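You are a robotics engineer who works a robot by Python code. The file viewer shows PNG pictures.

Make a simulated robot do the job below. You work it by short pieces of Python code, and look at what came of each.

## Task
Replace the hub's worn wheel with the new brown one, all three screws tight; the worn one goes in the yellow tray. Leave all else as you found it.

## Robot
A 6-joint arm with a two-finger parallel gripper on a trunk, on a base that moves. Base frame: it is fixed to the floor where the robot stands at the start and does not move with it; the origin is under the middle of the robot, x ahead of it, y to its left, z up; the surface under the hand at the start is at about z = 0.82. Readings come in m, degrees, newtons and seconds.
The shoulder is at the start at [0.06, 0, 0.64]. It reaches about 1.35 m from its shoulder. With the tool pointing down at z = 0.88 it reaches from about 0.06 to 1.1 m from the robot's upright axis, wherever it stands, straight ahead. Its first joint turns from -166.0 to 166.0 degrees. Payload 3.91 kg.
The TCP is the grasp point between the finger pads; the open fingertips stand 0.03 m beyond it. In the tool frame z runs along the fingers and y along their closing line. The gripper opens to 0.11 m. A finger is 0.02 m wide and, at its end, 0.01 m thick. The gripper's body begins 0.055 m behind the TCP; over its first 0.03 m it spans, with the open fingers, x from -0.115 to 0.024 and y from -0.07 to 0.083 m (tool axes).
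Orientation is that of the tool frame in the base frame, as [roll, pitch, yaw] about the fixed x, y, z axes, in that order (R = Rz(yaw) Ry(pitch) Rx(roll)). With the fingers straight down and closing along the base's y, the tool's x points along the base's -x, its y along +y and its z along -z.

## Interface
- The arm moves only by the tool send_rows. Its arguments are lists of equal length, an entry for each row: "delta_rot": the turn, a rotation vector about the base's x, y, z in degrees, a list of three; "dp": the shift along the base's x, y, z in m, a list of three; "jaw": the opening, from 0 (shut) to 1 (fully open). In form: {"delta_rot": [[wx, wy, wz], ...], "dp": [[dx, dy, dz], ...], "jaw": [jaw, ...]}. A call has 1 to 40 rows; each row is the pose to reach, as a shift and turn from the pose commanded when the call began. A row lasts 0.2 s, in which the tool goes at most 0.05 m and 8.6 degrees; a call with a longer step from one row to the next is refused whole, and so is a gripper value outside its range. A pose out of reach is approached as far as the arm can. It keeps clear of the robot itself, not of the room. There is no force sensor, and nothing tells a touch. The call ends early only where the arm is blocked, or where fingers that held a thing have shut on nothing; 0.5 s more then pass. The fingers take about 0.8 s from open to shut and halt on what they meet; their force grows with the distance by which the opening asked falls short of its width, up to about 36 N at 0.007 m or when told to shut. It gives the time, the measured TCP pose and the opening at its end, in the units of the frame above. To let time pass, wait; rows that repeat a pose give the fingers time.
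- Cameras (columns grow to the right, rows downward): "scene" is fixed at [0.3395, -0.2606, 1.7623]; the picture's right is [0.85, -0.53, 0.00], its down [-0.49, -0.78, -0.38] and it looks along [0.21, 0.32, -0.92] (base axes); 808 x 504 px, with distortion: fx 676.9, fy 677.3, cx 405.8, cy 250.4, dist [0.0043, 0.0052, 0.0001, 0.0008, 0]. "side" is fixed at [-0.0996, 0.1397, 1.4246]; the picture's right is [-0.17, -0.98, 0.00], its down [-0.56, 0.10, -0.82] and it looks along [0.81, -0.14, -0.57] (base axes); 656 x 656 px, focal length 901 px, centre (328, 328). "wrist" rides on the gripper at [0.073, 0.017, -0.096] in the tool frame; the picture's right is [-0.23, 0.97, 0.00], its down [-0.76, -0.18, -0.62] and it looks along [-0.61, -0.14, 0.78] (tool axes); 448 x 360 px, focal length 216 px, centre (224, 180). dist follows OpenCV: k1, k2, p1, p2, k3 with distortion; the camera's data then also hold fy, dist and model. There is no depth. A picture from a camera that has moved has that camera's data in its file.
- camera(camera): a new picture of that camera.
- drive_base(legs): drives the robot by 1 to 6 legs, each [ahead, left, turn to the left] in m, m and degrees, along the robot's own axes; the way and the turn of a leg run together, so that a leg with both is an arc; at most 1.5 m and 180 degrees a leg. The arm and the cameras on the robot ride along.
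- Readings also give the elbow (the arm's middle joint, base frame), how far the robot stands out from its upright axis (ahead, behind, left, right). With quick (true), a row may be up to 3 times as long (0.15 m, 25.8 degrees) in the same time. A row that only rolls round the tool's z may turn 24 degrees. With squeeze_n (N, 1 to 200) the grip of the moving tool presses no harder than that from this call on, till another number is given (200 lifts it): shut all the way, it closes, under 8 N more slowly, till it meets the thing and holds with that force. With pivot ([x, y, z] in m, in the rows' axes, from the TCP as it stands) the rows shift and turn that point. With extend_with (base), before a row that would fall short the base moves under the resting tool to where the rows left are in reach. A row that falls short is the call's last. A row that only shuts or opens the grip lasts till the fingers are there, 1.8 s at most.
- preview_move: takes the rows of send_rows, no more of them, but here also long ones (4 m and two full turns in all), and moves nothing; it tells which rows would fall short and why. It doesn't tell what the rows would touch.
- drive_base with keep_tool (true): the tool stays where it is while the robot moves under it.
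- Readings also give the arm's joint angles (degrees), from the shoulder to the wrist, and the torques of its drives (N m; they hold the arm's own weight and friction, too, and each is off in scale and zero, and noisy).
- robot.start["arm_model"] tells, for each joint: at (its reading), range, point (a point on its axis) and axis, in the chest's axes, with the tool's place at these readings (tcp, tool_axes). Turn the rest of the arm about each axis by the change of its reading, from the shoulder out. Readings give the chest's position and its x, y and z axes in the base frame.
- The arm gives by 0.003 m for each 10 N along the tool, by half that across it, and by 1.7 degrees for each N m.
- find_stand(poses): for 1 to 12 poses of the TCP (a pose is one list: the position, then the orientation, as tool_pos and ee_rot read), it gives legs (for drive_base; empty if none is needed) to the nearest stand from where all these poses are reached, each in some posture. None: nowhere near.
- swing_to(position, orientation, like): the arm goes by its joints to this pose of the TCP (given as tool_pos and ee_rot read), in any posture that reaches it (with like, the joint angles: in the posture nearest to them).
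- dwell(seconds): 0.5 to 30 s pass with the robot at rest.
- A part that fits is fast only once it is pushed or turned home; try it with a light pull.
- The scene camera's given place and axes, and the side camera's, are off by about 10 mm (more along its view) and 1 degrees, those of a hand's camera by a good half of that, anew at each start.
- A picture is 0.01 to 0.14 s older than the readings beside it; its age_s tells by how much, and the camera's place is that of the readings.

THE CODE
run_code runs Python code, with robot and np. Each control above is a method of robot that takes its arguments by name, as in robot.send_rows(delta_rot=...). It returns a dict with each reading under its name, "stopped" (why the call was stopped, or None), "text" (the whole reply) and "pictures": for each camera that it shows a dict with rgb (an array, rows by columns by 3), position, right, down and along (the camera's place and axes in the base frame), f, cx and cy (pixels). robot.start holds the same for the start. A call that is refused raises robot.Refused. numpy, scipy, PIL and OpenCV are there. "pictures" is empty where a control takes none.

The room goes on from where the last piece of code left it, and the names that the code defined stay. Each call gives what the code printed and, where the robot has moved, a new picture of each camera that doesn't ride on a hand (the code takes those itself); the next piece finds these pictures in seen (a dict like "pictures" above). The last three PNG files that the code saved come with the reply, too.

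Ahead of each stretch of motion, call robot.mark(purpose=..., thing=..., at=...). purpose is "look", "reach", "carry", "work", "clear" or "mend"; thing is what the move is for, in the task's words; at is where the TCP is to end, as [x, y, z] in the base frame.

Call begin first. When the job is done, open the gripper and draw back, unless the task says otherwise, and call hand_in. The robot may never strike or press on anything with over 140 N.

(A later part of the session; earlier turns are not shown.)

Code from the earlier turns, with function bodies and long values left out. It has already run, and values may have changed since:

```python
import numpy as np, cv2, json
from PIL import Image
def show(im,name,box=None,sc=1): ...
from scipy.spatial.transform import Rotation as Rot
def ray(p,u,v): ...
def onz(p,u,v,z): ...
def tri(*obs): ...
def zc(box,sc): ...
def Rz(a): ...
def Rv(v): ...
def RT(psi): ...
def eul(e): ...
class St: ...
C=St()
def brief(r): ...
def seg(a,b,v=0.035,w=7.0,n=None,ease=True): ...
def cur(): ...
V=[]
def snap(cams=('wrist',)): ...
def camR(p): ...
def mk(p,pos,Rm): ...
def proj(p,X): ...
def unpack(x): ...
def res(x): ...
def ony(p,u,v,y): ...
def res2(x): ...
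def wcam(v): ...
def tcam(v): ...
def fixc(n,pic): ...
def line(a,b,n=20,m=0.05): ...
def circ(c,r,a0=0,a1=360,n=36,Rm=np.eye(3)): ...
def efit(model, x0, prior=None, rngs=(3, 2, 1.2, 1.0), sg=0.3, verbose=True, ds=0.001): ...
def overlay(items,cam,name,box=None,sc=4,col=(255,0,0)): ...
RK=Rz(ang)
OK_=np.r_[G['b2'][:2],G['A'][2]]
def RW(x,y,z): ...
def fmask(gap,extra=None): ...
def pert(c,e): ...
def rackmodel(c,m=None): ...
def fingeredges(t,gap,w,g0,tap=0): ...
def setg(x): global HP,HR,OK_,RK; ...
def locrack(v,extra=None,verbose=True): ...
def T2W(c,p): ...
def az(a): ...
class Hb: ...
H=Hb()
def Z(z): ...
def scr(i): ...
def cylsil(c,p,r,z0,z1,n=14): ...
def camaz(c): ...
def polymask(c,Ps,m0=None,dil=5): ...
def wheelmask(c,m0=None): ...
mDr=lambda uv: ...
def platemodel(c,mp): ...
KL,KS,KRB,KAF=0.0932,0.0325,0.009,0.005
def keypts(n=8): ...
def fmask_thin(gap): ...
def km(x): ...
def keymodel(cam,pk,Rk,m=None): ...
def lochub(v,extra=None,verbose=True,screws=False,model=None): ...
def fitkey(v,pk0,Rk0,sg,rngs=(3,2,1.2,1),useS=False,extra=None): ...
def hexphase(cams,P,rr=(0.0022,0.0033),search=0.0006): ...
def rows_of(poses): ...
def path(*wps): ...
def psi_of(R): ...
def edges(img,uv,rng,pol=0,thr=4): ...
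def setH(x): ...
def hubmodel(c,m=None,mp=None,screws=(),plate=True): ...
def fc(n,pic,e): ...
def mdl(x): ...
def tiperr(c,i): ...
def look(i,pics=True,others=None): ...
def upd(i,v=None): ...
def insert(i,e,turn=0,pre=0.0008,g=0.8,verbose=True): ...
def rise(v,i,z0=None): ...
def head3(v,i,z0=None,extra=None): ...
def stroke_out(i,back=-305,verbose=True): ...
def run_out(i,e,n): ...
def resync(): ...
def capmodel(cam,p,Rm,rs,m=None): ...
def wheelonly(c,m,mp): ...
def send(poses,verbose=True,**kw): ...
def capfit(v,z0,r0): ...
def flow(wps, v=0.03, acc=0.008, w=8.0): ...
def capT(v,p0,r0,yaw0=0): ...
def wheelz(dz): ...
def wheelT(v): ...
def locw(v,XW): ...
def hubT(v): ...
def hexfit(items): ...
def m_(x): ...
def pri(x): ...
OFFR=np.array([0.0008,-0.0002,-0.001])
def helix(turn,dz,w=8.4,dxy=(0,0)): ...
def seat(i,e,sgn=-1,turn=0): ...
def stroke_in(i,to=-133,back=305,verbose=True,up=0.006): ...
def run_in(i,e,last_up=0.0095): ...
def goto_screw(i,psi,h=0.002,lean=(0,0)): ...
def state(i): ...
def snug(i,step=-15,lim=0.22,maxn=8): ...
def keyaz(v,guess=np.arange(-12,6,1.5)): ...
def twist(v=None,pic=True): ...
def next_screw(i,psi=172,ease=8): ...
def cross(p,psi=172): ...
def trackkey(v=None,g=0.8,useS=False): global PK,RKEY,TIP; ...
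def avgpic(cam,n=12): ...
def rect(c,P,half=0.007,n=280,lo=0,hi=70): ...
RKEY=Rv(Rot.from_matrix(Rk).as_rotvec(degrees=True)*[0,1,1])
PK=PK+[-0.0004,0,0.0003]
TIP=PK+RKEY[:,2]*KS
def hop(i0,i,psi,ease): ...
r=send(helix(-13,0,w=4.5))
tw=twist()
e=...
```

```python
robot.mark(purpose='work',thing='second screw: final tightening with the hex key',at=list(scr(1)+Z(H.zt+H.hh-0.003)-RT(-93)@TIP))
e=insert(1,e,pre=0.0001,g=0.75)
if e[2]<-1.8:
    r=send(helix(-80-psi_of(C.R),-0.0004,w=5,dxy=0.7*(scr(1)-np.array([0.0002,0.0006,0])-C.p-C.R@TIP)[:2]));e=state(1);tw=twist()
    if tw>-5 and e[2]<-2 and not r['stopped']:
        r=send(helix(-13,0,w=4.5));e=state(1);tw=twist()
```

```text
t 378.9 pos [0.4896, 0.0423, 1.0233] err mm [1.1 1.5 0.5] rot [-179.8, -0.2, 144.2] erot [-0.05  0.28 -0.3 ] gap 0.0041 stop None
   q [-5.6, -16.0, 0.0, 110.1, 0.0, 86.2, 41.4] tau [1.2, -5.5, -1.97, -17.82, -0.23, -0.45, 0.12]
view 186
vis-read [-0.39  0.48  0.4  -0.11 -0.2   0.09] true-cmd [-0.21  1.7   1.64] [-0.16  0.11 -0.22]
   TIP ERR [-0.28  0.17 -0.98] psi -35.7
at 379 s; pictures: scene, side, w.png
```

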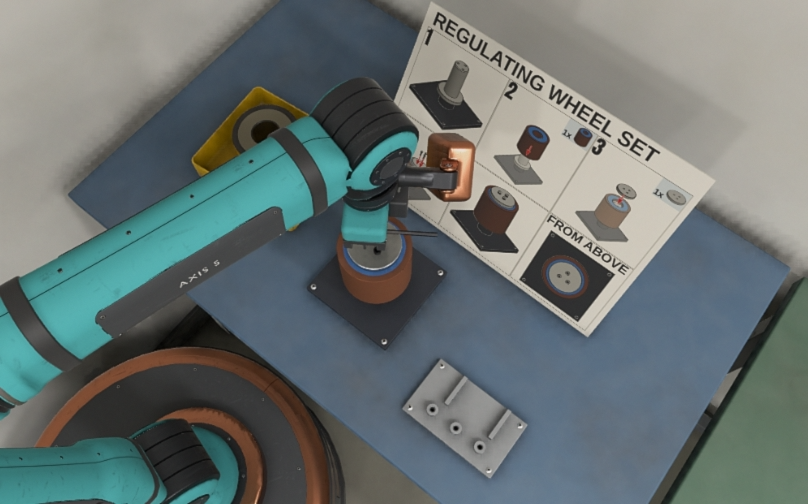

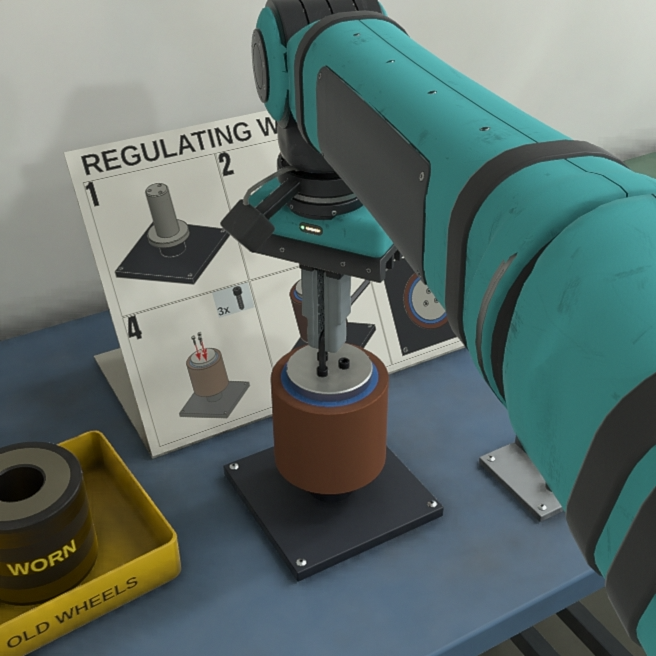

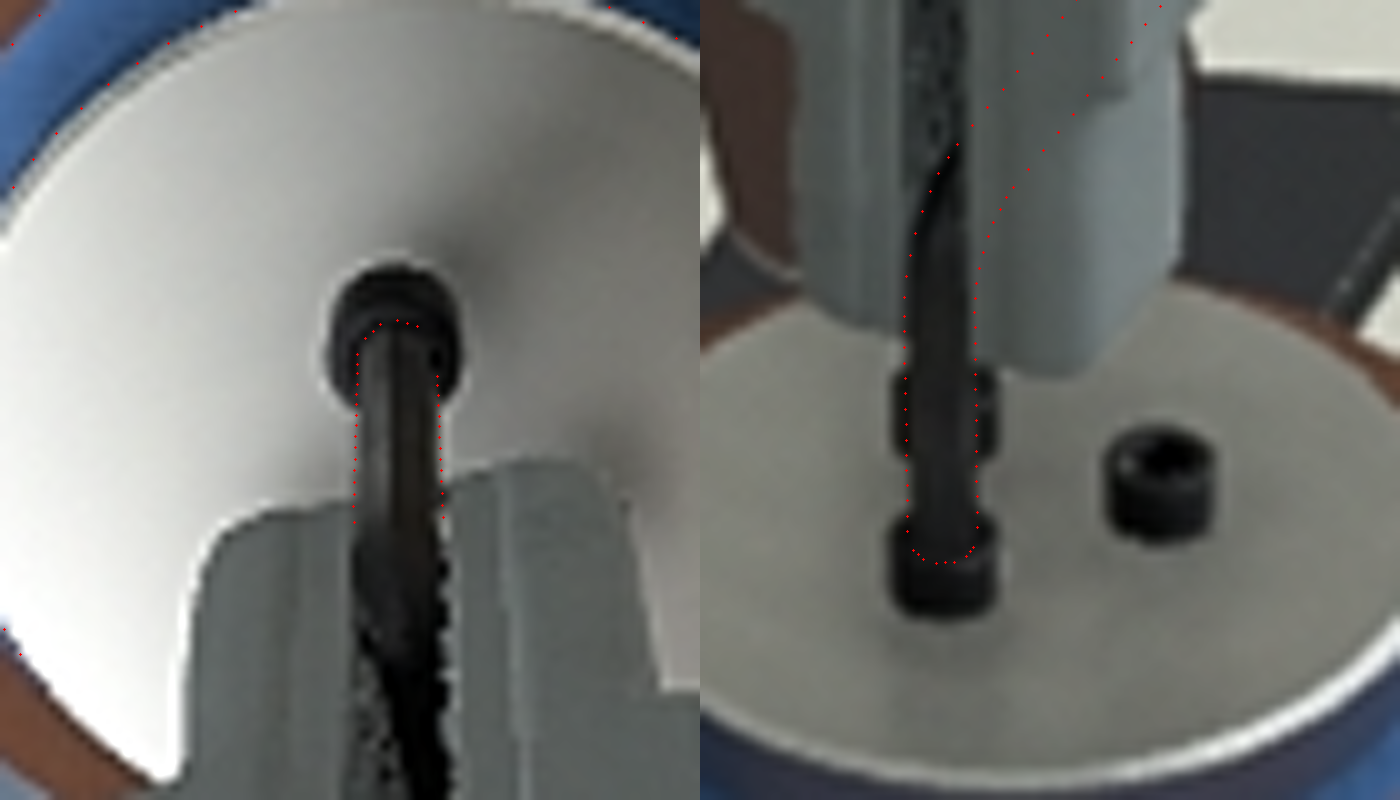

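```python
r=send(helix(-3,-0.0004,dxy=0.8*(scr(1)-np.array([0.0,0.0006,0])-C.p-C.R@TIP)[:2]));e=look(1)
if e[2]<-2.2:
    r=send(helix(-80-psi_of(C.R),0,w=5));e=state(1);tw=twist()
    if tw>-5 and e[2]<-2 and not r['stopped']:
        r=send(helix(-13,0,w=4.5));e=state(1);tw=twist()
```

```text
t 379.6 pos [0.4882, 0.0415, 1.0227] err mm [0.  0.5 0.3] rot [-179.8, 0.0, 141.7] erot [-0.16  0.12  0.2 ] gap 0.0041 stop None
   q [-5.6, -16.1, 0.0, 110.3, -0.1, 86.0, 44.1] tau [-0.04, -8.09, -1.86, -19.22, 0.39, -0.26, 0.2]
view 187
vis-read [-0.05  1.67 -0.15 -0.08 -0.19 -0.02] true-cmd [-0.4   1.24  0.63] [-0.24  0.05  0.14]
   TIP ERR [-0.46  0.25 -2.4 ] psi -38.4
t 382.0 pos [0.4824, 0.0384, 1.0218] err mm [-0.1  0.9 -0.6] rot [-179.3, 0.2, 100.8] erot [-0.32  0.65  0.8 ] gap 0.0049 stop None
   q [-5.3, -16.5, 0.0, 110.7, -0.3, 86.3, 84.5] tau [1.11, -6.94, -1.99, -20.37, -0.3, -0.58, 0.87]
view 188
vis-read [ 0.96  0.34  0.25 -0.01 -0.14 -0.07] true-cmd [ 0.33  1.17 -0.11] [-0.28  0.47  0.71]
   TIP ERR [-0.19  0.14 -3.15] psi -79.3
   psi cmd -80.0 rise [-0.16  0.04] tau6 0.87 gap 0.0049
   twist [ 0.1  -0.67 -3.52] ['n', '106', 'med', 'px', '0.121'] KEY PSI -75.8
t 383.0 pos [0.4824, 0.0376, 1.0217] err mm [ 2.   0.3 -0.7] rot [-179.8, 0.3, 87.6] erot [-0.29  0.21  0.6 ] gap 0.0056 stop None
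   q [-5.2, -16.9, 0.0, 111.0, -0.1, 86.0, 97.5] tau [0.82, -9.3, -2.23, -18.79, 0.03, 0.74, 0.71]
view 189
vis-read [-0.36  0.88 -0.22 -0.01 -0.13  0.02] true-cmd [ 0.66  1.14 -0.14] [-0.24  0.12  0.65]
   TIP ERR [ 0.45  0.17 -3.2 ] psi -92.3
   psi cmd -93.0 rise [-0.16  0.04] tau6 0.71 gap 0.0056
   twist [ 0.3  -0.34 -6.72] ['n', '115', 'med', 'px', '0.132'] KEY PSI -85.6
at 383 s; pictures: scene, side, w.png
```

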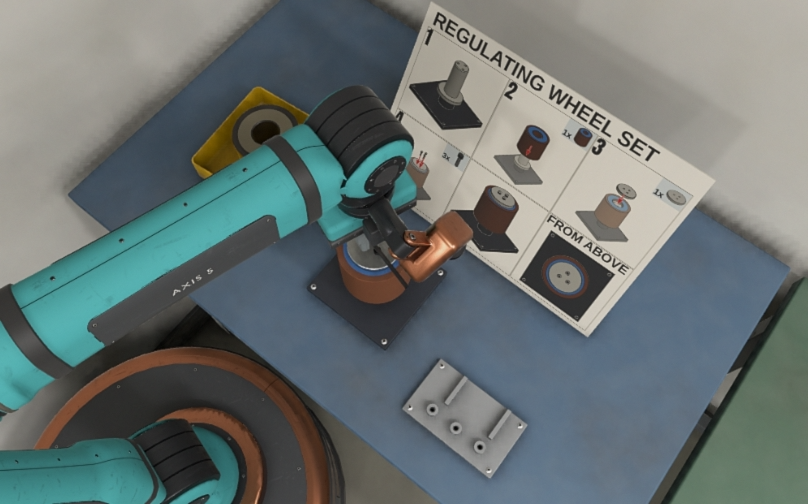

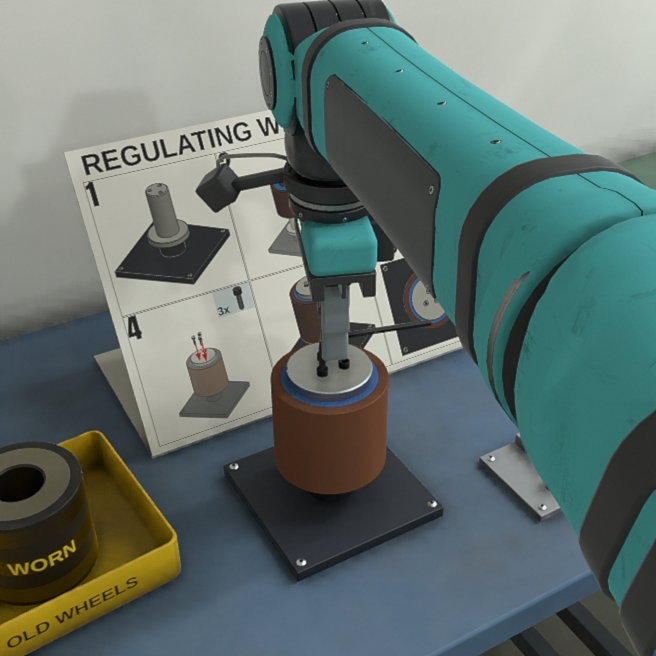

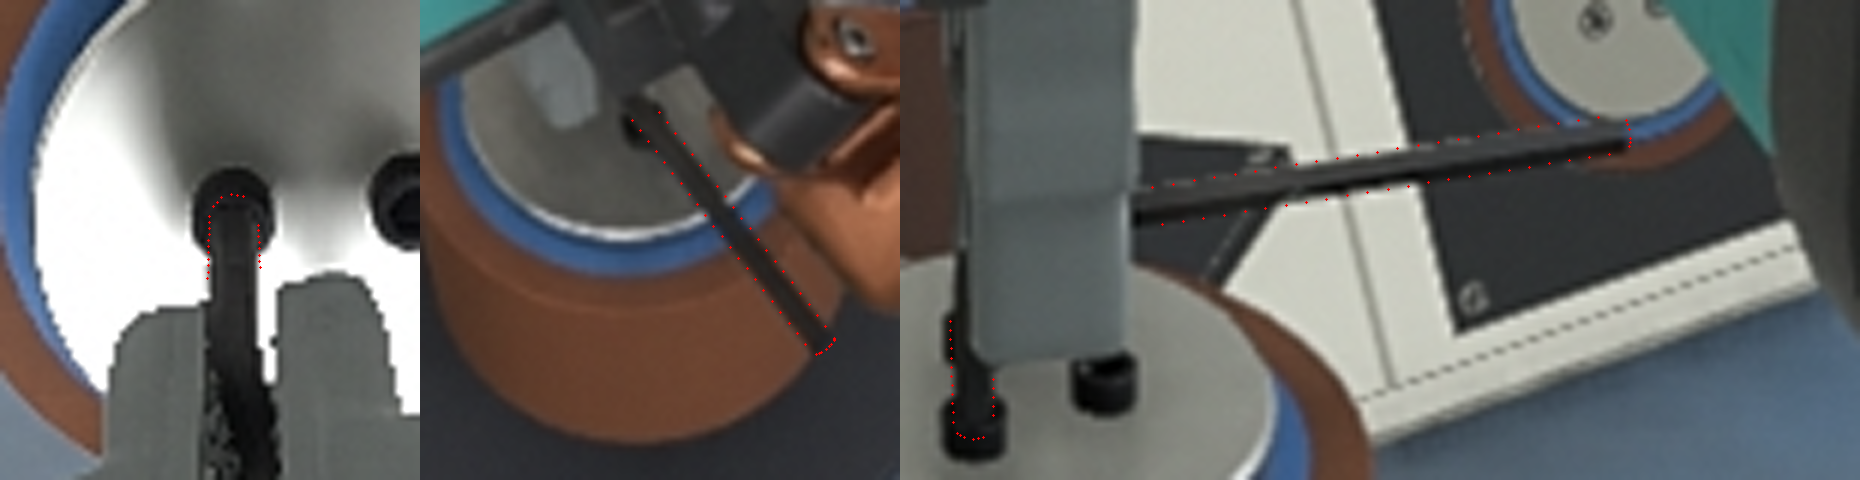

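```python
vs=[k for k,v in enumerate(V) if 'c' in v and v['cp'][1]<-0.15 and v['cp'][1]>-0.25 and v['cp'][2]<0.92]
print(vs)
def ribm(x,k):
    c=V[k]['c'];m=fmask(V[k]['gap']);it=[]
    for xc in (x[0],x[1]):
        a,b=xc-x[2],xc+x[2]
        it+=[(c,line(RW(a,x[3],x[4]),RW(a,60,x[4]),12,0.05),0,m),(c,line(RW(b,x[3],x[4]),RW(b,60,x[4]),12,0.05),0,m),(c,line(RW(a,x[3],x[4]),RW(b,x[3],x[4]),5,0.2),0,m)]
    return it
XR=efit(lambda x:sum([ribm(x,k) for k in vs],[]),[-30.5,43,3,21,12]);print(XR,efit.sd)
a=overlay(ribm(XR,166),V[166]['c'],None,(150,30,330,200),5)
b=overlay(ribm(XR,96),V[96]['c'],None,(150,40,330,210),5)
Image.fromarray(np.hstack([a,b])).save('a.png')
RR=Rz(-70);R0=RW(0,0,0)
def w2r(P): return (np.asarray(P)-R0)@RR*1e3
def sdist(P,plate=False):
    q=w2r(P);ds=[]
    def comb(d): return np.linalg.norm(np.maximum(d,0),axis=1)+np.minimum(d.max(1),0)
    for xb in(-40,0,40): ds.append(comb(np.c_[np.hypot(q[:,0]-xb,q[:,1])-8,q[:,2]-14.2]).min())
    for xc in XR[:2]: ds.append(comb(np.c_[abs(q[:,0]-xc)-XR[2],abs(q[:,1]-(XR[3]+67)/2)-(67-XR[3])/2,q[:,2]-XR[4]]).min())
    if plate: ds.append(q[:,2].min())
    return np.array(ds)
vx=keypts()[2];vx=np.concatenate([vx[:-1]+(vx[1:]-vx[:-1])*t for t in(0,.33,.66,1)]);KV=np.concatenate([vx,(vx+np.roll(vx,1,1))/2]).reshape(-1,3)
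def keypose(dx,dy,dth,beta):
    u=az(117.7+dth);s=az(27.7+dth);Rk=np.c_[-u,[0,0,-1],s];pk=RW(32+dx,23.5+dy,2.5)
    A=pk+Rk@[-KL,0,0];B=pk+Rk@[0,0,KS];ax=(B-A)/np.linalg.norm(B-A);Q=Rv(-ax*beta)
    pk=A+Q@(pk-A);Rk=Q@Rk;pk=pk+Z(R0[2]-(KV@Rk.T+pk)[:,2].min())
    return pk,Rk
for beta in(55,60,65):
  for dx in(-2,0,2):
    for dth in(0,-4):
        best=max((min(sdist(KV@Rk.T+pk).min() for pk,Rk in[keypose(dx,dy,dth,b) for b in np.linspace(0,beta,7)]),dy) for dy in np.arange(-10,3,.5))
        print(beta,dx,dth,np.round(best,2))
pk,Rk=keypose(0,0,0,60);print(w2r(pk),w2r(pk+Rk@[-KL,0,0]),w2r(pk+Rk@[0,0,KS]))
```

```text
[5, 6, 7, 56, 57, 58, 96, 97, 98, 166, 167, 168, 169, 170]
n 508 med px 0.124
[-29.9129  44.149    2.9156  18.1843  12.4362] [0.0218 0.0155 0.0126 0.0249 0.042 ]
55 -2 0 [-0.93 -3.5 ]
55 -2 -4 [-0.44 -8.5 ]
55 0 0 [-0.72 -3.5 ]
55 0 -4 [-0.46 -8.  ]
55 2 0 [-0.84 -3.  ]
55 2 -4 [-0.46 -8.  ]
60 -2 0 [-0.95 -4.  ]
60 -2 -4 [-0.75 -8.5 ]
60 0 0 [-1.21 -4.  ]
60 0 -4 [-0.74 -8.5 ]
60 2 0 [-0.98 -3.5 ]
60 2 -4 [-0.7 -8.5]
65 -2 0 [-1.44 -4.  ]
65 -2 -4 [-0.94 -9.  ]
65 0 0 [-1.21 -4.  ]
65 0 -4 [-1.03 -8.5 ]
65 2 0 [-1.41 -3.5 ]
65 2 -4 [-0.91 -8.5 ]
[25.0558 37.1757 29.0066] [-60.356   11.0075   2.4303] [27.6491 55.702   2.4303]
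at 383 s; pictures: a.png
```

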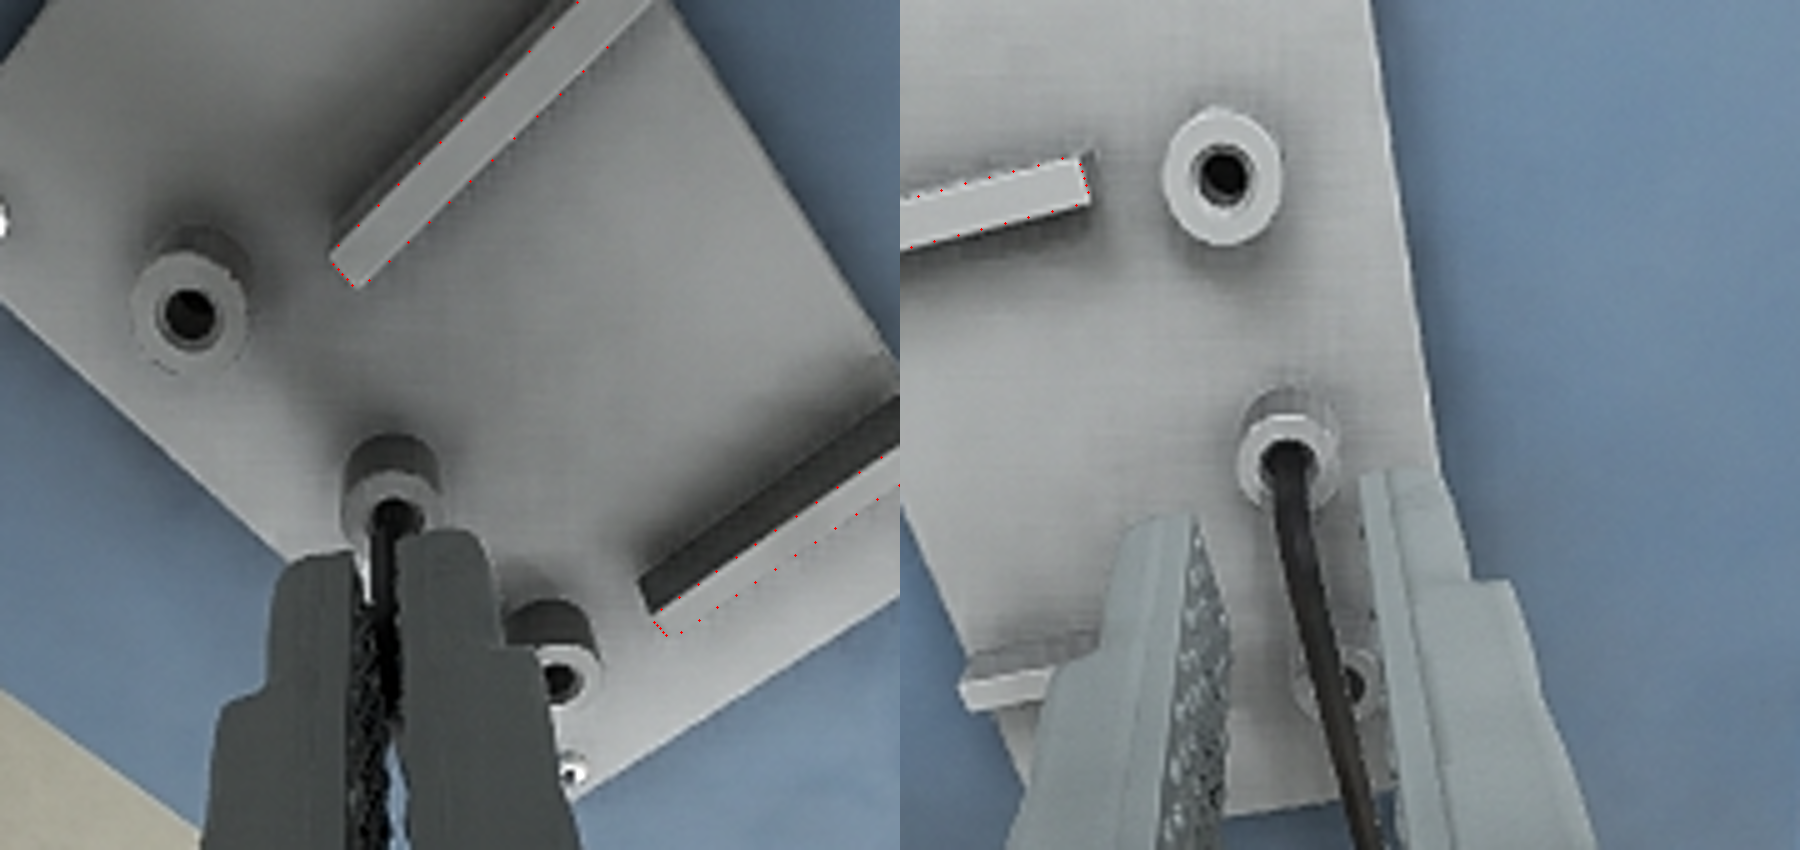

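```python
def boxpts(x,y,z,n=7):
    g=np.array(np.meshgrid(np.linspace(*x,n),np.linspace(*y,n),np.linspace(*z,n))).reshape(3,-1).T;return g
def fingers(gap,sy): return np.r_[boxpts((-.01,.01),(sy*gap/2,sy*(gap/2+.010)),(.012,.031),11),boxpts((-.011,.011),(sy*gap/2,sy*(gap/2+.021)),(-.02,.012),11)]
BODY=boxpts((-.115,.024),(-.07,.083),(-.085,-.055),2)
def toolpose(pk,Rk): R=Rk@RKEY.T;return pk-R@PK,R
np.set_printoptions(suppress=True)
for beta in(60,65):
  for dx,dy,dth in[(0,-6.5,0),(0,-7,0),(0,-4,3),(0,-3.5,3),(-2,-4,3),(0,0,6.5)]:
    pk,Rk=keypose(dx,dy,dth,beta);p,R=toolpose(pk,Rk)
    print(beta,dx,dy,dth,'key',sdist(KV@Rk.T+pk).round(1),'fing',sdist(fingers(.005,1)@R.T+p,True).round(1),'body',w2r(BODY@R.T+p)[:,2].min().round(1))
pk,Rk=keypose(0,-3.8,3,62);p,R=toolpose(pk,Rk);print(p,Rot.from_matrix(R).as_euler('xyz',degrees=True),R)
for gap in(.012,.02,.03,.04,.046):
    up=max(0,0.0035-sdist(fingers(gap,1)@R.T+p,True)[-1]*1e-3)
    print(gap,round(up*1e3,1),sdist(fingers(gap,1)@R.T+p+Z(up),True).round(1),sdist(fingers(gap,-1)@R.T+p+Z(up),True).round(1))
pv=robot.preview_move(**rows_of([(C.p+Z(0.02),C.R,0),(np.array([0.48,-0.08,1.02]),RT(-20),0),(np.array([0.48,-0.17,0.98]),RT(60),0),(p+Z(0.04),R,0),(p,R,0)]));print(pv['text'])
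```

```text
60 0 -6.5 0 key [-0.6 12.  27.6  0.8 10.9] fing [44.2  7.3  8.  35.9  9.8  6.3] body 11.9
60 0 -7 0 key [-1.1 11.6 27.2  1.2 10.9] fing [44.1  7.2  7.8 35.9  9.8  6.3] body 11.9
60 0 -4 3 key [-2.1 12.3 29.5  1.3 12.7] fing [44.7  8.4  8.9 35.3 10.4  6.3] body 11.9
60 0 -3.5 3 key [-1.6 12.8 29.9  0.9 12.7] fing [44.9  8.6  9.1 35.3 10.4  6.3] body 11.9
60 -2 -4 3 key [-1.4 13.2 30.4  1.1 14.7] fing [42.9  6.6  9.7 33.3 12.4  6.3] body 11.9
60 0 0 6.5 key [-3.  13.5 32.3  1.  14.7] fing [45.8 10.4 11.  34.7 11.2  6.3] body 11.9
65 0 -6.5 0 key [-0.1 13.7 30.1  0.4 11. ] fing [44.4  8.4 11.6 35.4 10.3  7.7] body 20.5
65 0 -7 0 key [-0.6 13.3 29.7  0.8 11. ] fing [44.3  8.2 11.4 35.4 10.3  7.7] body 20.5
65 0 -4 3 key [-1.7 14.  32.   0.9 12.7] fing [44.9  9.4 12.5 34.8 11.   7.7] body 20.5
65 0 -3.5 3 key [-1.2 14.4 32.4  0.5 12.7] fing [45.1  9.5 12.7 34.8 11.   7.7] body 20.5
65 -2 -4 3 key [-0.9 14.9 32.9  0.4 14.7] fing [43.1  7.9 13.3 32.9 12.9  7.7] body 20.5
65 0 0 6.5 key [-2.5 15.1 34.9  0.6 14.7] fing [45.9 11.2 14.3 34.2 11.7  7.7] body 20.5
[ 0.4939 -0.2093  0.8683] [-150.3715  -16.4558  -50.224 ] [[ 0.6136 -0.5785  0.5375]
 [-0.7371 -0.6638  0.127 ]
 [ 0.2833 -0.4741 -0.8336]]
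0.012 0.0 [44.8  8.7  7.2 36.5  9.1  5.1] [46.5 26.8 39.  28.5 20.5 15.6]
0.02 0.3 [45.   8.8  4.2 38.1  7.4  3.5] [47.7 30.4 43.1 27.6 23.  17.7]
0.03 2.6 [46.   9.7  3.2 40.2  5.3  3.5] [50.5 36.4 49.2 27.8 27.3 22.5]
0.04 5.0 [47.3 10.9  2.8 42.4  3.2  3.5] [54.  42.4 55.4 29.  31.9 27.2]
0.046 6.4 [48.2 11.5  2.9 43.9  2.8  3.5] [56.2 45.9 59.  30.  34.7 30.1]
Traceback (most recent call last):
  File "code124", line 15, in <module>
    pv=robot.preview_move(**rows_of([(C.p+Z(0.02),C.R,0),(np.array([0.48,-0.08,1.02]),RT(-20),0),(np.array([0.48,-0.17,0.98]),RT(60),0),(p+Z(0.04),R,0),(p,R,0)]));print(pv['text'])
                            ~~~~~~~^^^^^^^^^^^^^^^^^^^^^^^^^^^^^^^^^^^^^^^^^^^^^^^^^^^^^^^^^^^^^^^^^^^^^^^^^^^^^^^^^^^^^^^^^^^^^^^^^^^^^^^^^^^^^^^^^^^^^^^^^^^^^^
  File "code27", line 5, in rows_of
    w=Rot.from_matrix(R@C.R.T).as_rotvec(degrees=True);n=np.linalg.norm(w)
      ~~~~~~~~~~~~~~~^^^^^^^^^
ValueError: Expected `matrix` to have shape (3, 3) or (N, 3, 3), got (3,)
at 383 s; pictures: none, as the robot has not moved
```

```python
R0=np.diag([-1.,1,-1]);print(psi_of(C.R),np.abs(RT(psi_of(C.R))-C.R).max())
def w2r(P): return (np.asarray(P)-OK_)@RK*1e3
def keypose(beta,cx=32,cy=28.5,azr=4):
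    s0=(cx+27)*1e-3;ph=np.arctan2(0.0124,s0);u=az(110+azr)*np.cos(ph)+Z(np.sin(ph));s=az(20+azr)
    Rk=np.c_[-u,np.cross(s,-u),s];pk=RW(cx,cy,2.5)
    A=pk+u*(s0/np.cos(ph)+0.003);B=pk+s*KS;ax=(B-A)/np.linalg.norm(B-A);Q=Rv(-ax*beta)
    pk=A+Q@(pk-A);Rk=Q@Rk;pk=pk+Z(OK_[2]-(KV@Rk.T+pk)[:,2].min())
    return pk,Rk
for b in(0,15,30,45,55,60,65):
    pk,Rk=keypose(b);p,R=toolpose(pk,Rk)
    print(b,w2r(pk).round(1),w2r(pk+Rk@[-KL,0,0]).round(1),w2r(pk+Rk@[0,0,KS]).round(1),'key',sdist(KV@Rk.T+pk,True).round(1),'fing',sdist(fingers(.005,1)@R.T+p,True).round(1),'body',w2r(BODY@R.T+p)[:,2].min().round(1))
pkL,RkL=keypose(60);pL,RL=toolpose(pkL,RkL);print(pL,Rot.from_matrix(RL).as_euler('xyz',degrees=True),psi_of(RL))
for gap in(.012,.02,.03,.04,.046):
    up=max(0,0.0035-sdist(fingers(gap,1)@RL.T+pL,True)[-1]*1e-3)
    print(gap,round(up*1e3,1),sdist(fingers(gap,1)@RL.T+pL+Z(up),True).round(1),sdist(fingers(gap,-1)@RL.T+pL+Z(up),True).round(1))
pv=robot.preview_move(**rows_of([(C.p+Z(0.02),C.R,0),(np.array([0.48,-0.08,1.02]),RT(-20),0),(np.array([0.48,-0.17,0.98]),RT(60),0),(pL+Z(0.04),RL,0),(pL,RL,0)]));print(pv['text'])
cS=fixc('S',seen['scene'])
print('card foot',onz(cS,367,177,0.8192),onz(cS,588,336,0.8192),'table edge',onz(cS,70,195,0.8192),onz(cS,435,500,0.8192))
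```

```text
-93.00000000000001 8.881784197001252e-16
0 [32.  28.5  2.7] [-59.   22.1  21.9] [29.7 60.9  2.7] key [13.1 15.3 20.9  0.3  7.   0. ] fing [ 40.6   0.8  -2.8  34.3   7.7 -20.7] body -81.6
15 [33.  29.5 10. ] [-59.5  21.7  18.2] [29.7 60.9  2.6] key [12.8 15.8 21.3  0.1  6.2  0. ] fing [ 44.8   5.   -4.6  38.3   5.7 -11.8] body -55.5
30 [33.  32.  16.8] [-59.5  20.5  14.6] [29.7 60.9  2.3] key [12.2 17.3 23.9 -0.1  6.3  0. ] fing [47.8  8.1 -6.4 39.5  4.9 -2.1] body -26.4
45 [31.9 36.  22.9] [-58.9  18.6  11.4] [29.7 60.9  2.1] key [11.1 18.9 28.1 -0.5  7.6  0. ] fing [49.3 10.2  2.2 39.5  2.9  2.5] body -7.7
55 [30.6 39.4 26.2] [-58.3  17.    9.5] [29.7 60.9  1.9] key [10.1 20.3 31.9 -0.7  8.4  0. ] fing [50.4 12.6  8.7 39.3  3.8  4.8] body 6.2
60 [29.8 41.2 27.6] [-57.9  16.1   8.7] [29.7 60.9  1.7] key [ 9.6 21.1 34.  -0.8  8.8  0. ] fing [51.  14.2 11.9 39.2  6.7  5.9] body 13.5
65 [28.9 43.2 28.8] [-57.5  15.2   7.9] [29.7 60.9  1.6] key [ 9.  21.9 36.2 -0.9  8.8  0. ] fing [51.6 15.8 14.8 39.   7.   7. ] body 20.9
[ 0.5028 -0.2131  0.8666] [-144.1978  -11.1772  -54.8017] 125.19832931152422
0.012 0.0 [51.  13.3  8.4 40.3  4.5  3.9] [55.5 34.3 41.3 34.6 15.1 16.5]
0.02 1.9 [51.3 13.5  5.4 41.6  4.5  3.5] [57.9 39.  46.4 34.9 18.6 20.7]
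0.03 4.8 [51.9 14.   2.1 43.2  2.8  3.5] [61.6 45.2 53.1 36.1 23.8 26.5]
0.04 7.7 [52.5 14.6  0.  44.8  1.2  3.5] [65.6 51.6 59.7 37.6 29.3 32.2]
0.046 9.4 [52.8 14.9 -0.4 45.8  0.3  3.5] [68.3 55.5 63.7 38.7 32.7 35.6]
would fall short: row 4, 5 (row 4: joint 6 at its end (1 is at the shoulder); short by 0.011 m and 9.0 degrees; another posture of the arm reaches the last pose; with extend_with the robot looks for a place from which the rows are in reach)
card foot [0.5681 0.2016 0.8192] [ 0.7097 -0.1943  0.8192] table edge [0.1515 0.4198 0.8192] [ 0.3971 -0.2655  0.8192]
at 383 s; pictures: scene, side
```

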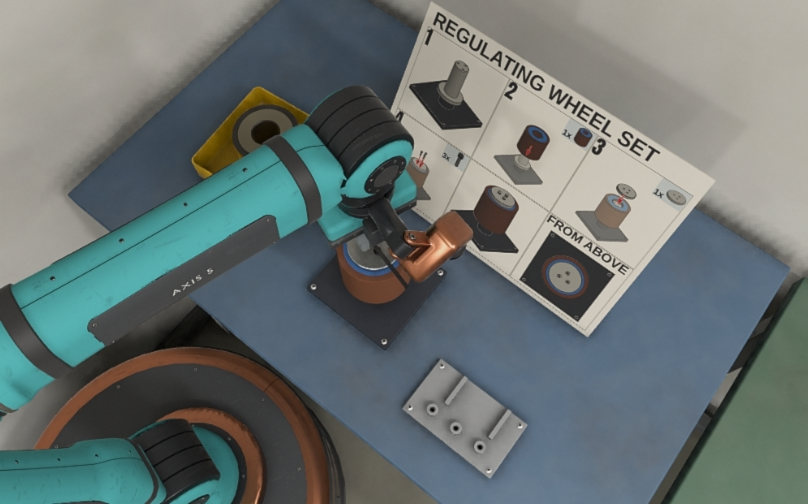

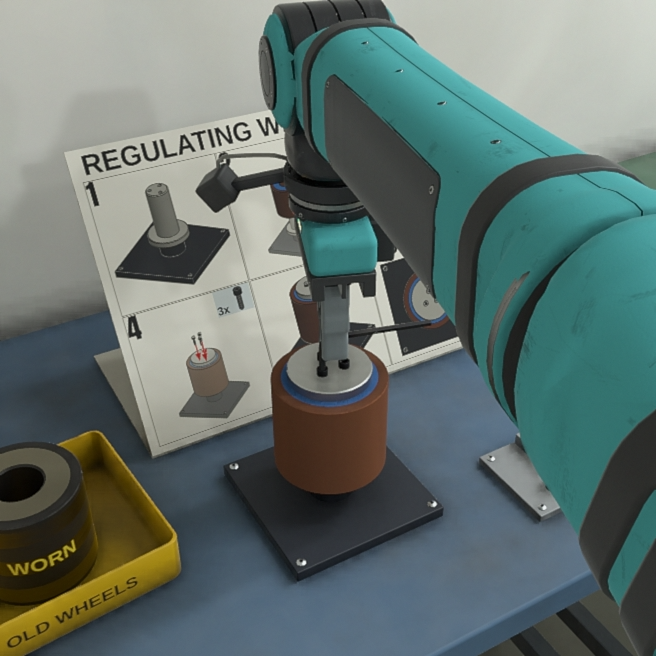

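```python
for b,azr in[(68,4),(72,4),(75,4),(78,4),(68,1),(72,1),(75,1),(75,7),(78,7)]:
    pkL,RkL=keypose(b,cx=29,cy=24.5+56*np.tan(np.radians(azr)),azr=azr);pL,RL=toolpose(pkL,RkL)
    pv=robot.preview_move(**rows_of([(C.p+Z(0.02),C.R,0),(np.array([0.48,-0.08,1.02]),RT(-20),0),(np.array([0.48,-0.17,0.98]),RT(60),0),(pL+Z(0.04),RL,0),(pL,RL,0)]));print(b,azr,round(psi_of(RL),1),pv['text'][:130])
```

```text
68 4 128.8 would fall short: row 4, 5 (row 4: joint 6 at its end (1 is at the shoulder); short by 0.007 m and 6.0 degrees; another posture of
72 4 130.5 would fall short: row 4, 5 (row 4: joint 6 at its end (1 is at the shoulder); short by 0.004 m and 4.0 degrees; another posture of
75 4 131.8 would fall short: row 5 (row 5: joint 6 at its end (1 is at the shoulder); short by 0.032 m and 2.0 degrees; another posture of th
78 4 133.2 would fall short: row 5 (row 5: joint 6 at its end (1 is at the shoulder); short by 0.02 m and 1.0 degrees; another posture of the
68 1 125.8 would fall short: row 4, 5 (row 4: joint 6 at its end (1 is at the shoulder); short by 0.004 m and 3.0 degrees; another posture of
72 1 127.5 would fall short: row 5 (row 5: joint 6 at its end (1 is at the shoulder); short by 0.032 m and 1.0 degrees; another posture of th
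75 1 128.8 every row is in reach
75 7 134.8 would fall short: row 4, 5 (row 4: joint 6 at its end (1 is at the shoulder); short by 0.005 m and 5.0 degrees; another posture of
78 7 136.2 would fall short: row 4, 5 (row 4: joint 6 at its end (1 is at the shoulder); short by 0.004 m and 3.0 degrees; another posture of
at 383 s; pictures: scene, side
```

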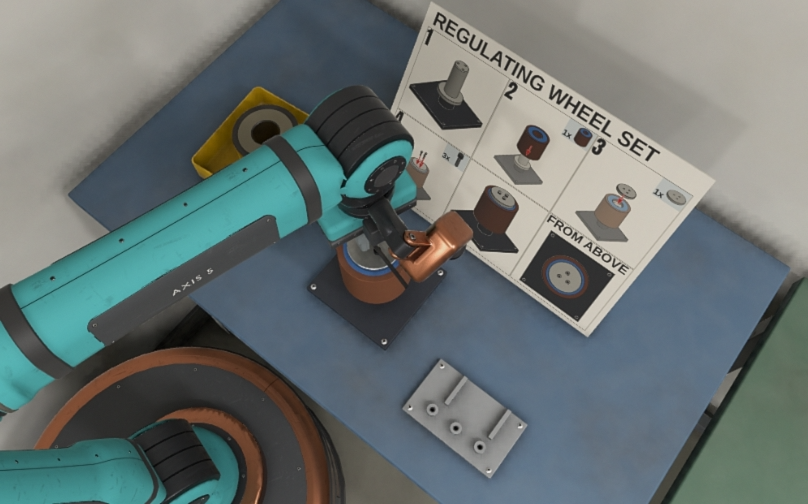

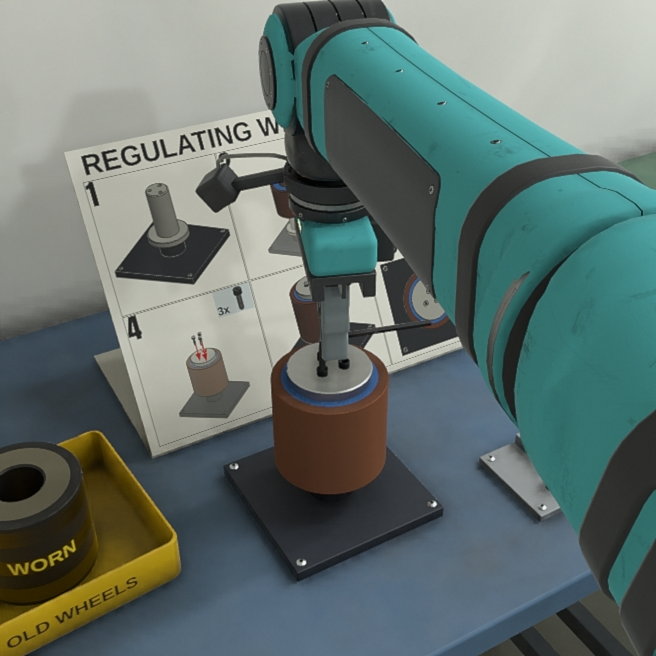

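```python
pkL,RkL=keypose(74,cx=32,cy=24.5,azr=-0.5)
B=pkL+RkL@[0,0,KS];ax=np.cross(-RkL[:,0],[0,0,1]);ax/=np.linalg.norm(ax)
for a in np.arange(0,3,0.1):
    Q=Rv(ax*a);pk,Rk=B+Q@(pkL-B),Q@RkL
    if sdist(KV@Rk.T+pk)[3]>0.3:break
pkL,RkL=pk,Rk;pL,RL=toolpose(pkL,RkL);print(a,sdist(KV@RkL.T+pkL,True).round(1),pL,psi_of(RL),w2r(BODY@RL.T+pL)[:,2].min())
for gap in(.012,.02,.03,.04,.046):
    print(gap,sdist(fingers(gap,1)@RL.T+pL,True).round(1),sdist(fingers(gap,-1)@RL.T+pL,True).round(1))
robot.mark(purpose='carry',thing='hex key back to its place on the rack',at=list(pL))
P_=helix(12,0,w=6.5);p,R,j=P_[-1]
r=send(P_+[(p+Z(0.003),R,j),(p+Z(0.010),R,j)]);e=state(1);V[-1]['scene']=robot.camera(camera='scene')['pictures']['scene'];trackkey(g=0.9,useS=True)
if e[2]>3 and r['finger_gap']>0.003:
    pL,RL=toolpose(pkL,RkL);ps=psi_of(RL);tl=Rot.from_matrix(RL@RT(ps).T).as_rotvec(degrees=True);p=C.p.copy();hov=pL-OFFR+Z(0.007)
    P_=flow([(p+[-0.002,-0.01,0.012],-68,0),([0.472,-0.08,1.04],-25,0),([0.478,-0.17,1.005],35,0),([0.495,-0.205,0.945],88,0),(hov+Z(0.025),ps-7,0),(hov,ps,0)],v=0.04,acc=0.016,w=8.0)
    def wt(R): s=np.clip((psi_of(R)-10)/(ps-10),0,1);return s*s*(3-2*s)
    P_=[(p,Rv(tl*wt(R))@R,j) for p,R,j in P_]
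    st=[np.degrees(Rot.from_matrix(a[1]@b[1].T).magnitude()) for a,b in zip(P_[1:],P_)];print(len(P_),max(st))
    pv=robot.preview_move(**rows_of(P_+[(pL-OFFR,RL,0)]));print(pv['text'])
    if 'every row' in pv['text'] and max(st)<8.6:
        r=send(P_)
        v=snap(('wrist','side','scene'));c=locrack(v);pk,Rk=T2W(c,PK),c['Rt']@RKEY;print(w2r(pk)-w2r(pkL),sdist(KV@Rk.T+pk,True).round(1))
        overlay(rackmodel(c)+keymodel(c,pk,Rk),c,'w.png',(130,30,330,260),5);
```

```text
1.7000000000000002 [10.1 23.  37.2  0.4  6.3  0. ] [ 0.5072 -0.2094  0.8713] 126.33473054813807 38.33449617831908
0.012 [52.2 16.  14.  41.2  4.7  8.3] [57.8 38.4 45.7 34.8 14.8 16.4]
0.02 [52.2 15.1 10.5 42.4  3.3  6.8] [59.6 41.9 49.7 33.8 16.7 17.8]
0.03 [52.2 14.8  6.7 43.9  1.6  5. ] [62.  46.3 54.7 32.7 19.2 19.7]
0.04 [52.2 14.8  3.9 45.  -0.1  3.2] [64.7 50.9 59.7 31.9 21.6 21.5]
0.046 [52.2 14.8  2.5 45.8 -1.1  2.1] [66.4 53.7 62.7 31.8 23.2 22.6]
t 384.1 pos [0.4824, 0.0365, 1.0302] err mm [ 0.1 -1.  -2.2] rot [180.0, 0.0, 98.6] erot [ 0.  -0.  -0.4] gap 0.0042 stop None
   q [-5.2, -16.7, 0.0, 110.0, -0.1, 86.6, 86.7] tau [1.12, -8.73, -2.15, -19.33, -0.19, 0.32, 0.13]
view 190
vis-read [ 0.2   0.93  0.31  0.04 -0.07 -0.09] true-cmd [ 0.61  0.79 -1.77] [ 0.   -0.09 -0.56]
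   TIP ERR [0.78 0.04 5.21] psi -81.6
   psi cmd -81.0 rise [-0.21  0.05] tau6 0.13 gap 0.0042
n 128 med px 0.146
corner [ 9.81  0.01 17.38] rot [ 0.02 -0.59 -0.99] tip [ 9.47  0.01 49.87] sd [0.11 0.07 0.15 0.1  0.18 0.11]
   TIP [ 9.47 -0.15 49.89]
29 8.39090387486403
every row is in reach
t 390.4 pos [0.5071, -0.2081, 0.8778] err mm [ 0.9  0.7 -1.2] rot [-157.7, -12.9, -54.3] erot [ 0.35  0.04 -0.34] gap 0.0042 stop None
   q [31.5, -14.7, 0.0, 126.7, 20.9, 49.3, -170.9] tau [0.57, -10.05, -2.16, -19.25, 0.17, 0.15, 0.19]
view 191
n 141 med px 0.131
vis-read [ 0.5111 -0.8789 -0.7771  0.0063 -0.0052 -0.0343] true-cmd [ 1.2939  0.081  -2.379 ] [ 0.3468 -0.0402 -0.3987]
[-0.0983  0.5215  5.5895] [12.  25.9 40.   6.2  6.4  5.6]
at 390 s; pictures: scene, side, w.png
```

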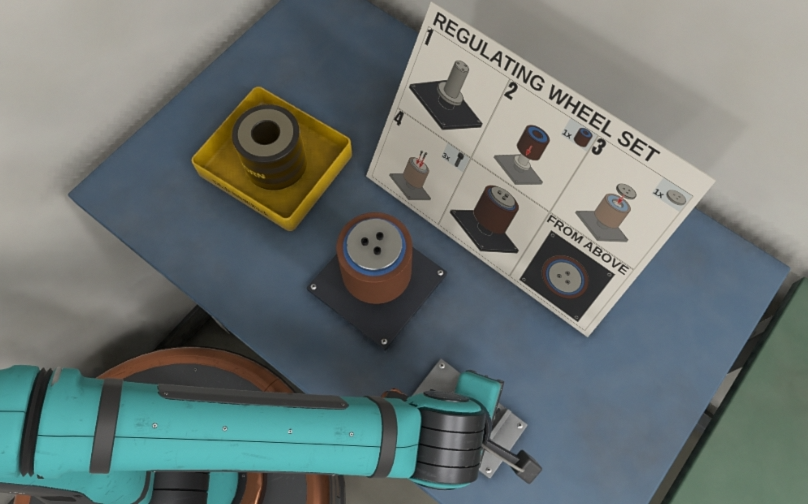

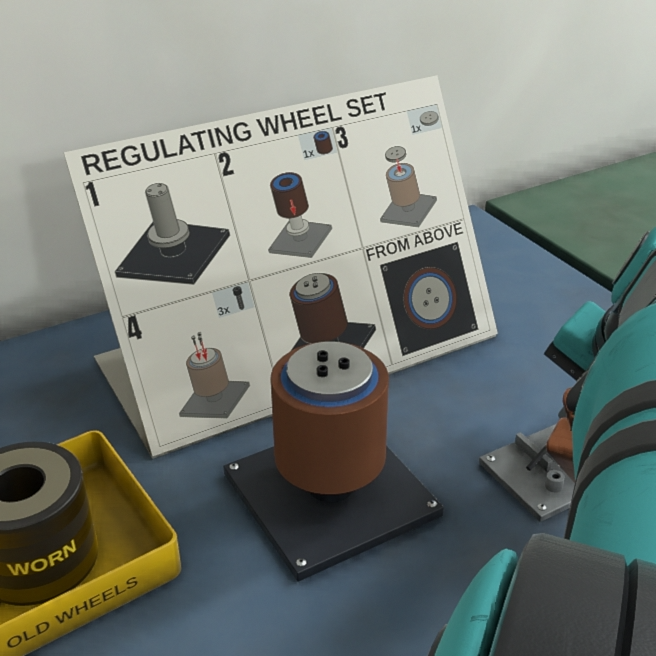

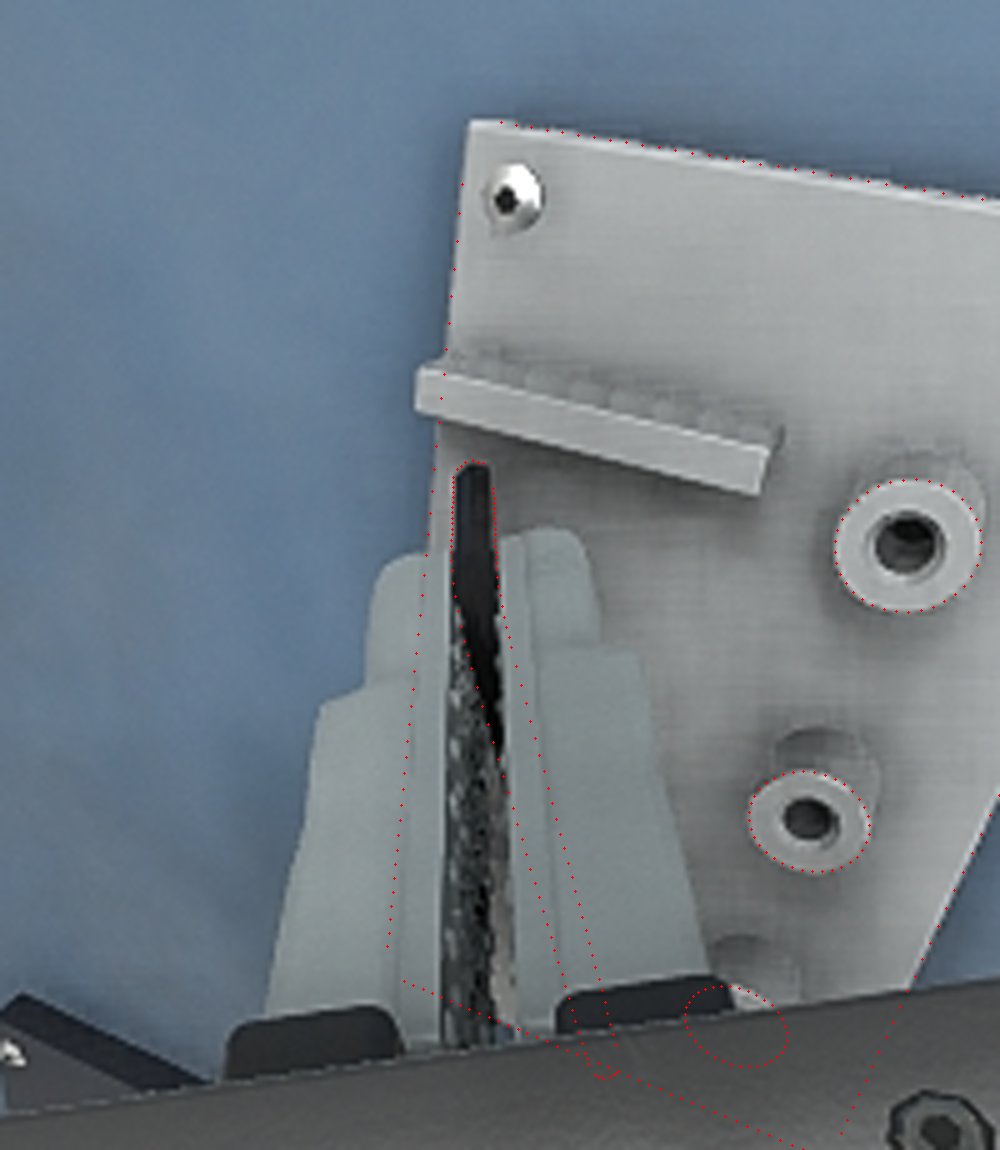

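```python
r=send(path(dict(d=RK@np.array([-0.0005,-0.0003,-0.0059]),n=2)))
v=snap();c=locrack(v);pk,Rk=T2W(c,PK),c['Rt']@RKEY;sd_=sdist(KV@Rk.T+pk,True);print(sd_.round(1))
if sd_[-1]<1.2 and not r['stopped']:
    robot.mark(purpose='clear',thing='hex key',at=list(C.p+Z(0.003)))
    p=C.p.copy()
    P_=[(p+RK@np.array([-0.003,0,0.0025])*max(0,(g-14)/30),C.R,g/110) for g in(12.5,17,22,27,33,39,45)]
    print([sdist(fingers(j*.11,1)@c['Rt'].T+q-p+c['pt'],True).min().round(1) for q,R,j in P_])
    r=send(P_)
    v=snap(('wrist','side'));c=locrack(v)
    show(v['wrist']['rgb'],'w.png',(130,30,330,260),5)
```

```text
t 391.1 pos [0.5064, -0.2073, 0.8714] err mm [ 0.6  1.2 -1.7] rot [-157.6, -12.9, -54.4] erot [ 0.41 -0.04 -0.42] gap 0.0042 stop None
   q [31.6, -14.7, 0.0, 127.2, 21.1, 48.7, -171.2] tau [0.78, -10.04, -1.65, -18.83, 0.11, 0.15, 0.24]
view 192
n 133 med px 0.135
vis-read [-0.5188 -1.4515 -0.2874  0.0196  0.0059 -0.0173] true-cmd [ 0.3163 -0.2124 -1.3855] [ 0.3604 -0.0623 -0.4153]
[10.2 23.2 37.1  1.6  7.   0.7]
[np.float64(5.6), np.float64(5.1), np.float64(4.8), np.float64(4.5), np.float64(4.1), np.float64(3.7), np.float64(3.3)]
t 393.3 pos [0.5043, -0.2057, 0.8749] err mm [-0.4 -0.1 -0.7] rot [-157.7, -13.1, -53.7] erot [ 0.19 -0.07  0.26] gap 0.0456 stop None
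   q [31.5, -15.0, 0.0, 127.2, 21.0, 49.2, -171.4] tau [0.39, -9.48, -2.06, -18.51, 0.17, 0.08, 0.21]
view 193
n 136 med px 0.231
vis-read [ 0.0278 -1.8247 -0.8639  0.0537  0.0272 -0.0295] true-cmd [-0.3301 -0.7804 -1.4203] [ 0.2792 -0.0319  0.1909]
at 393 s; pictures: scene, side, w.png
```

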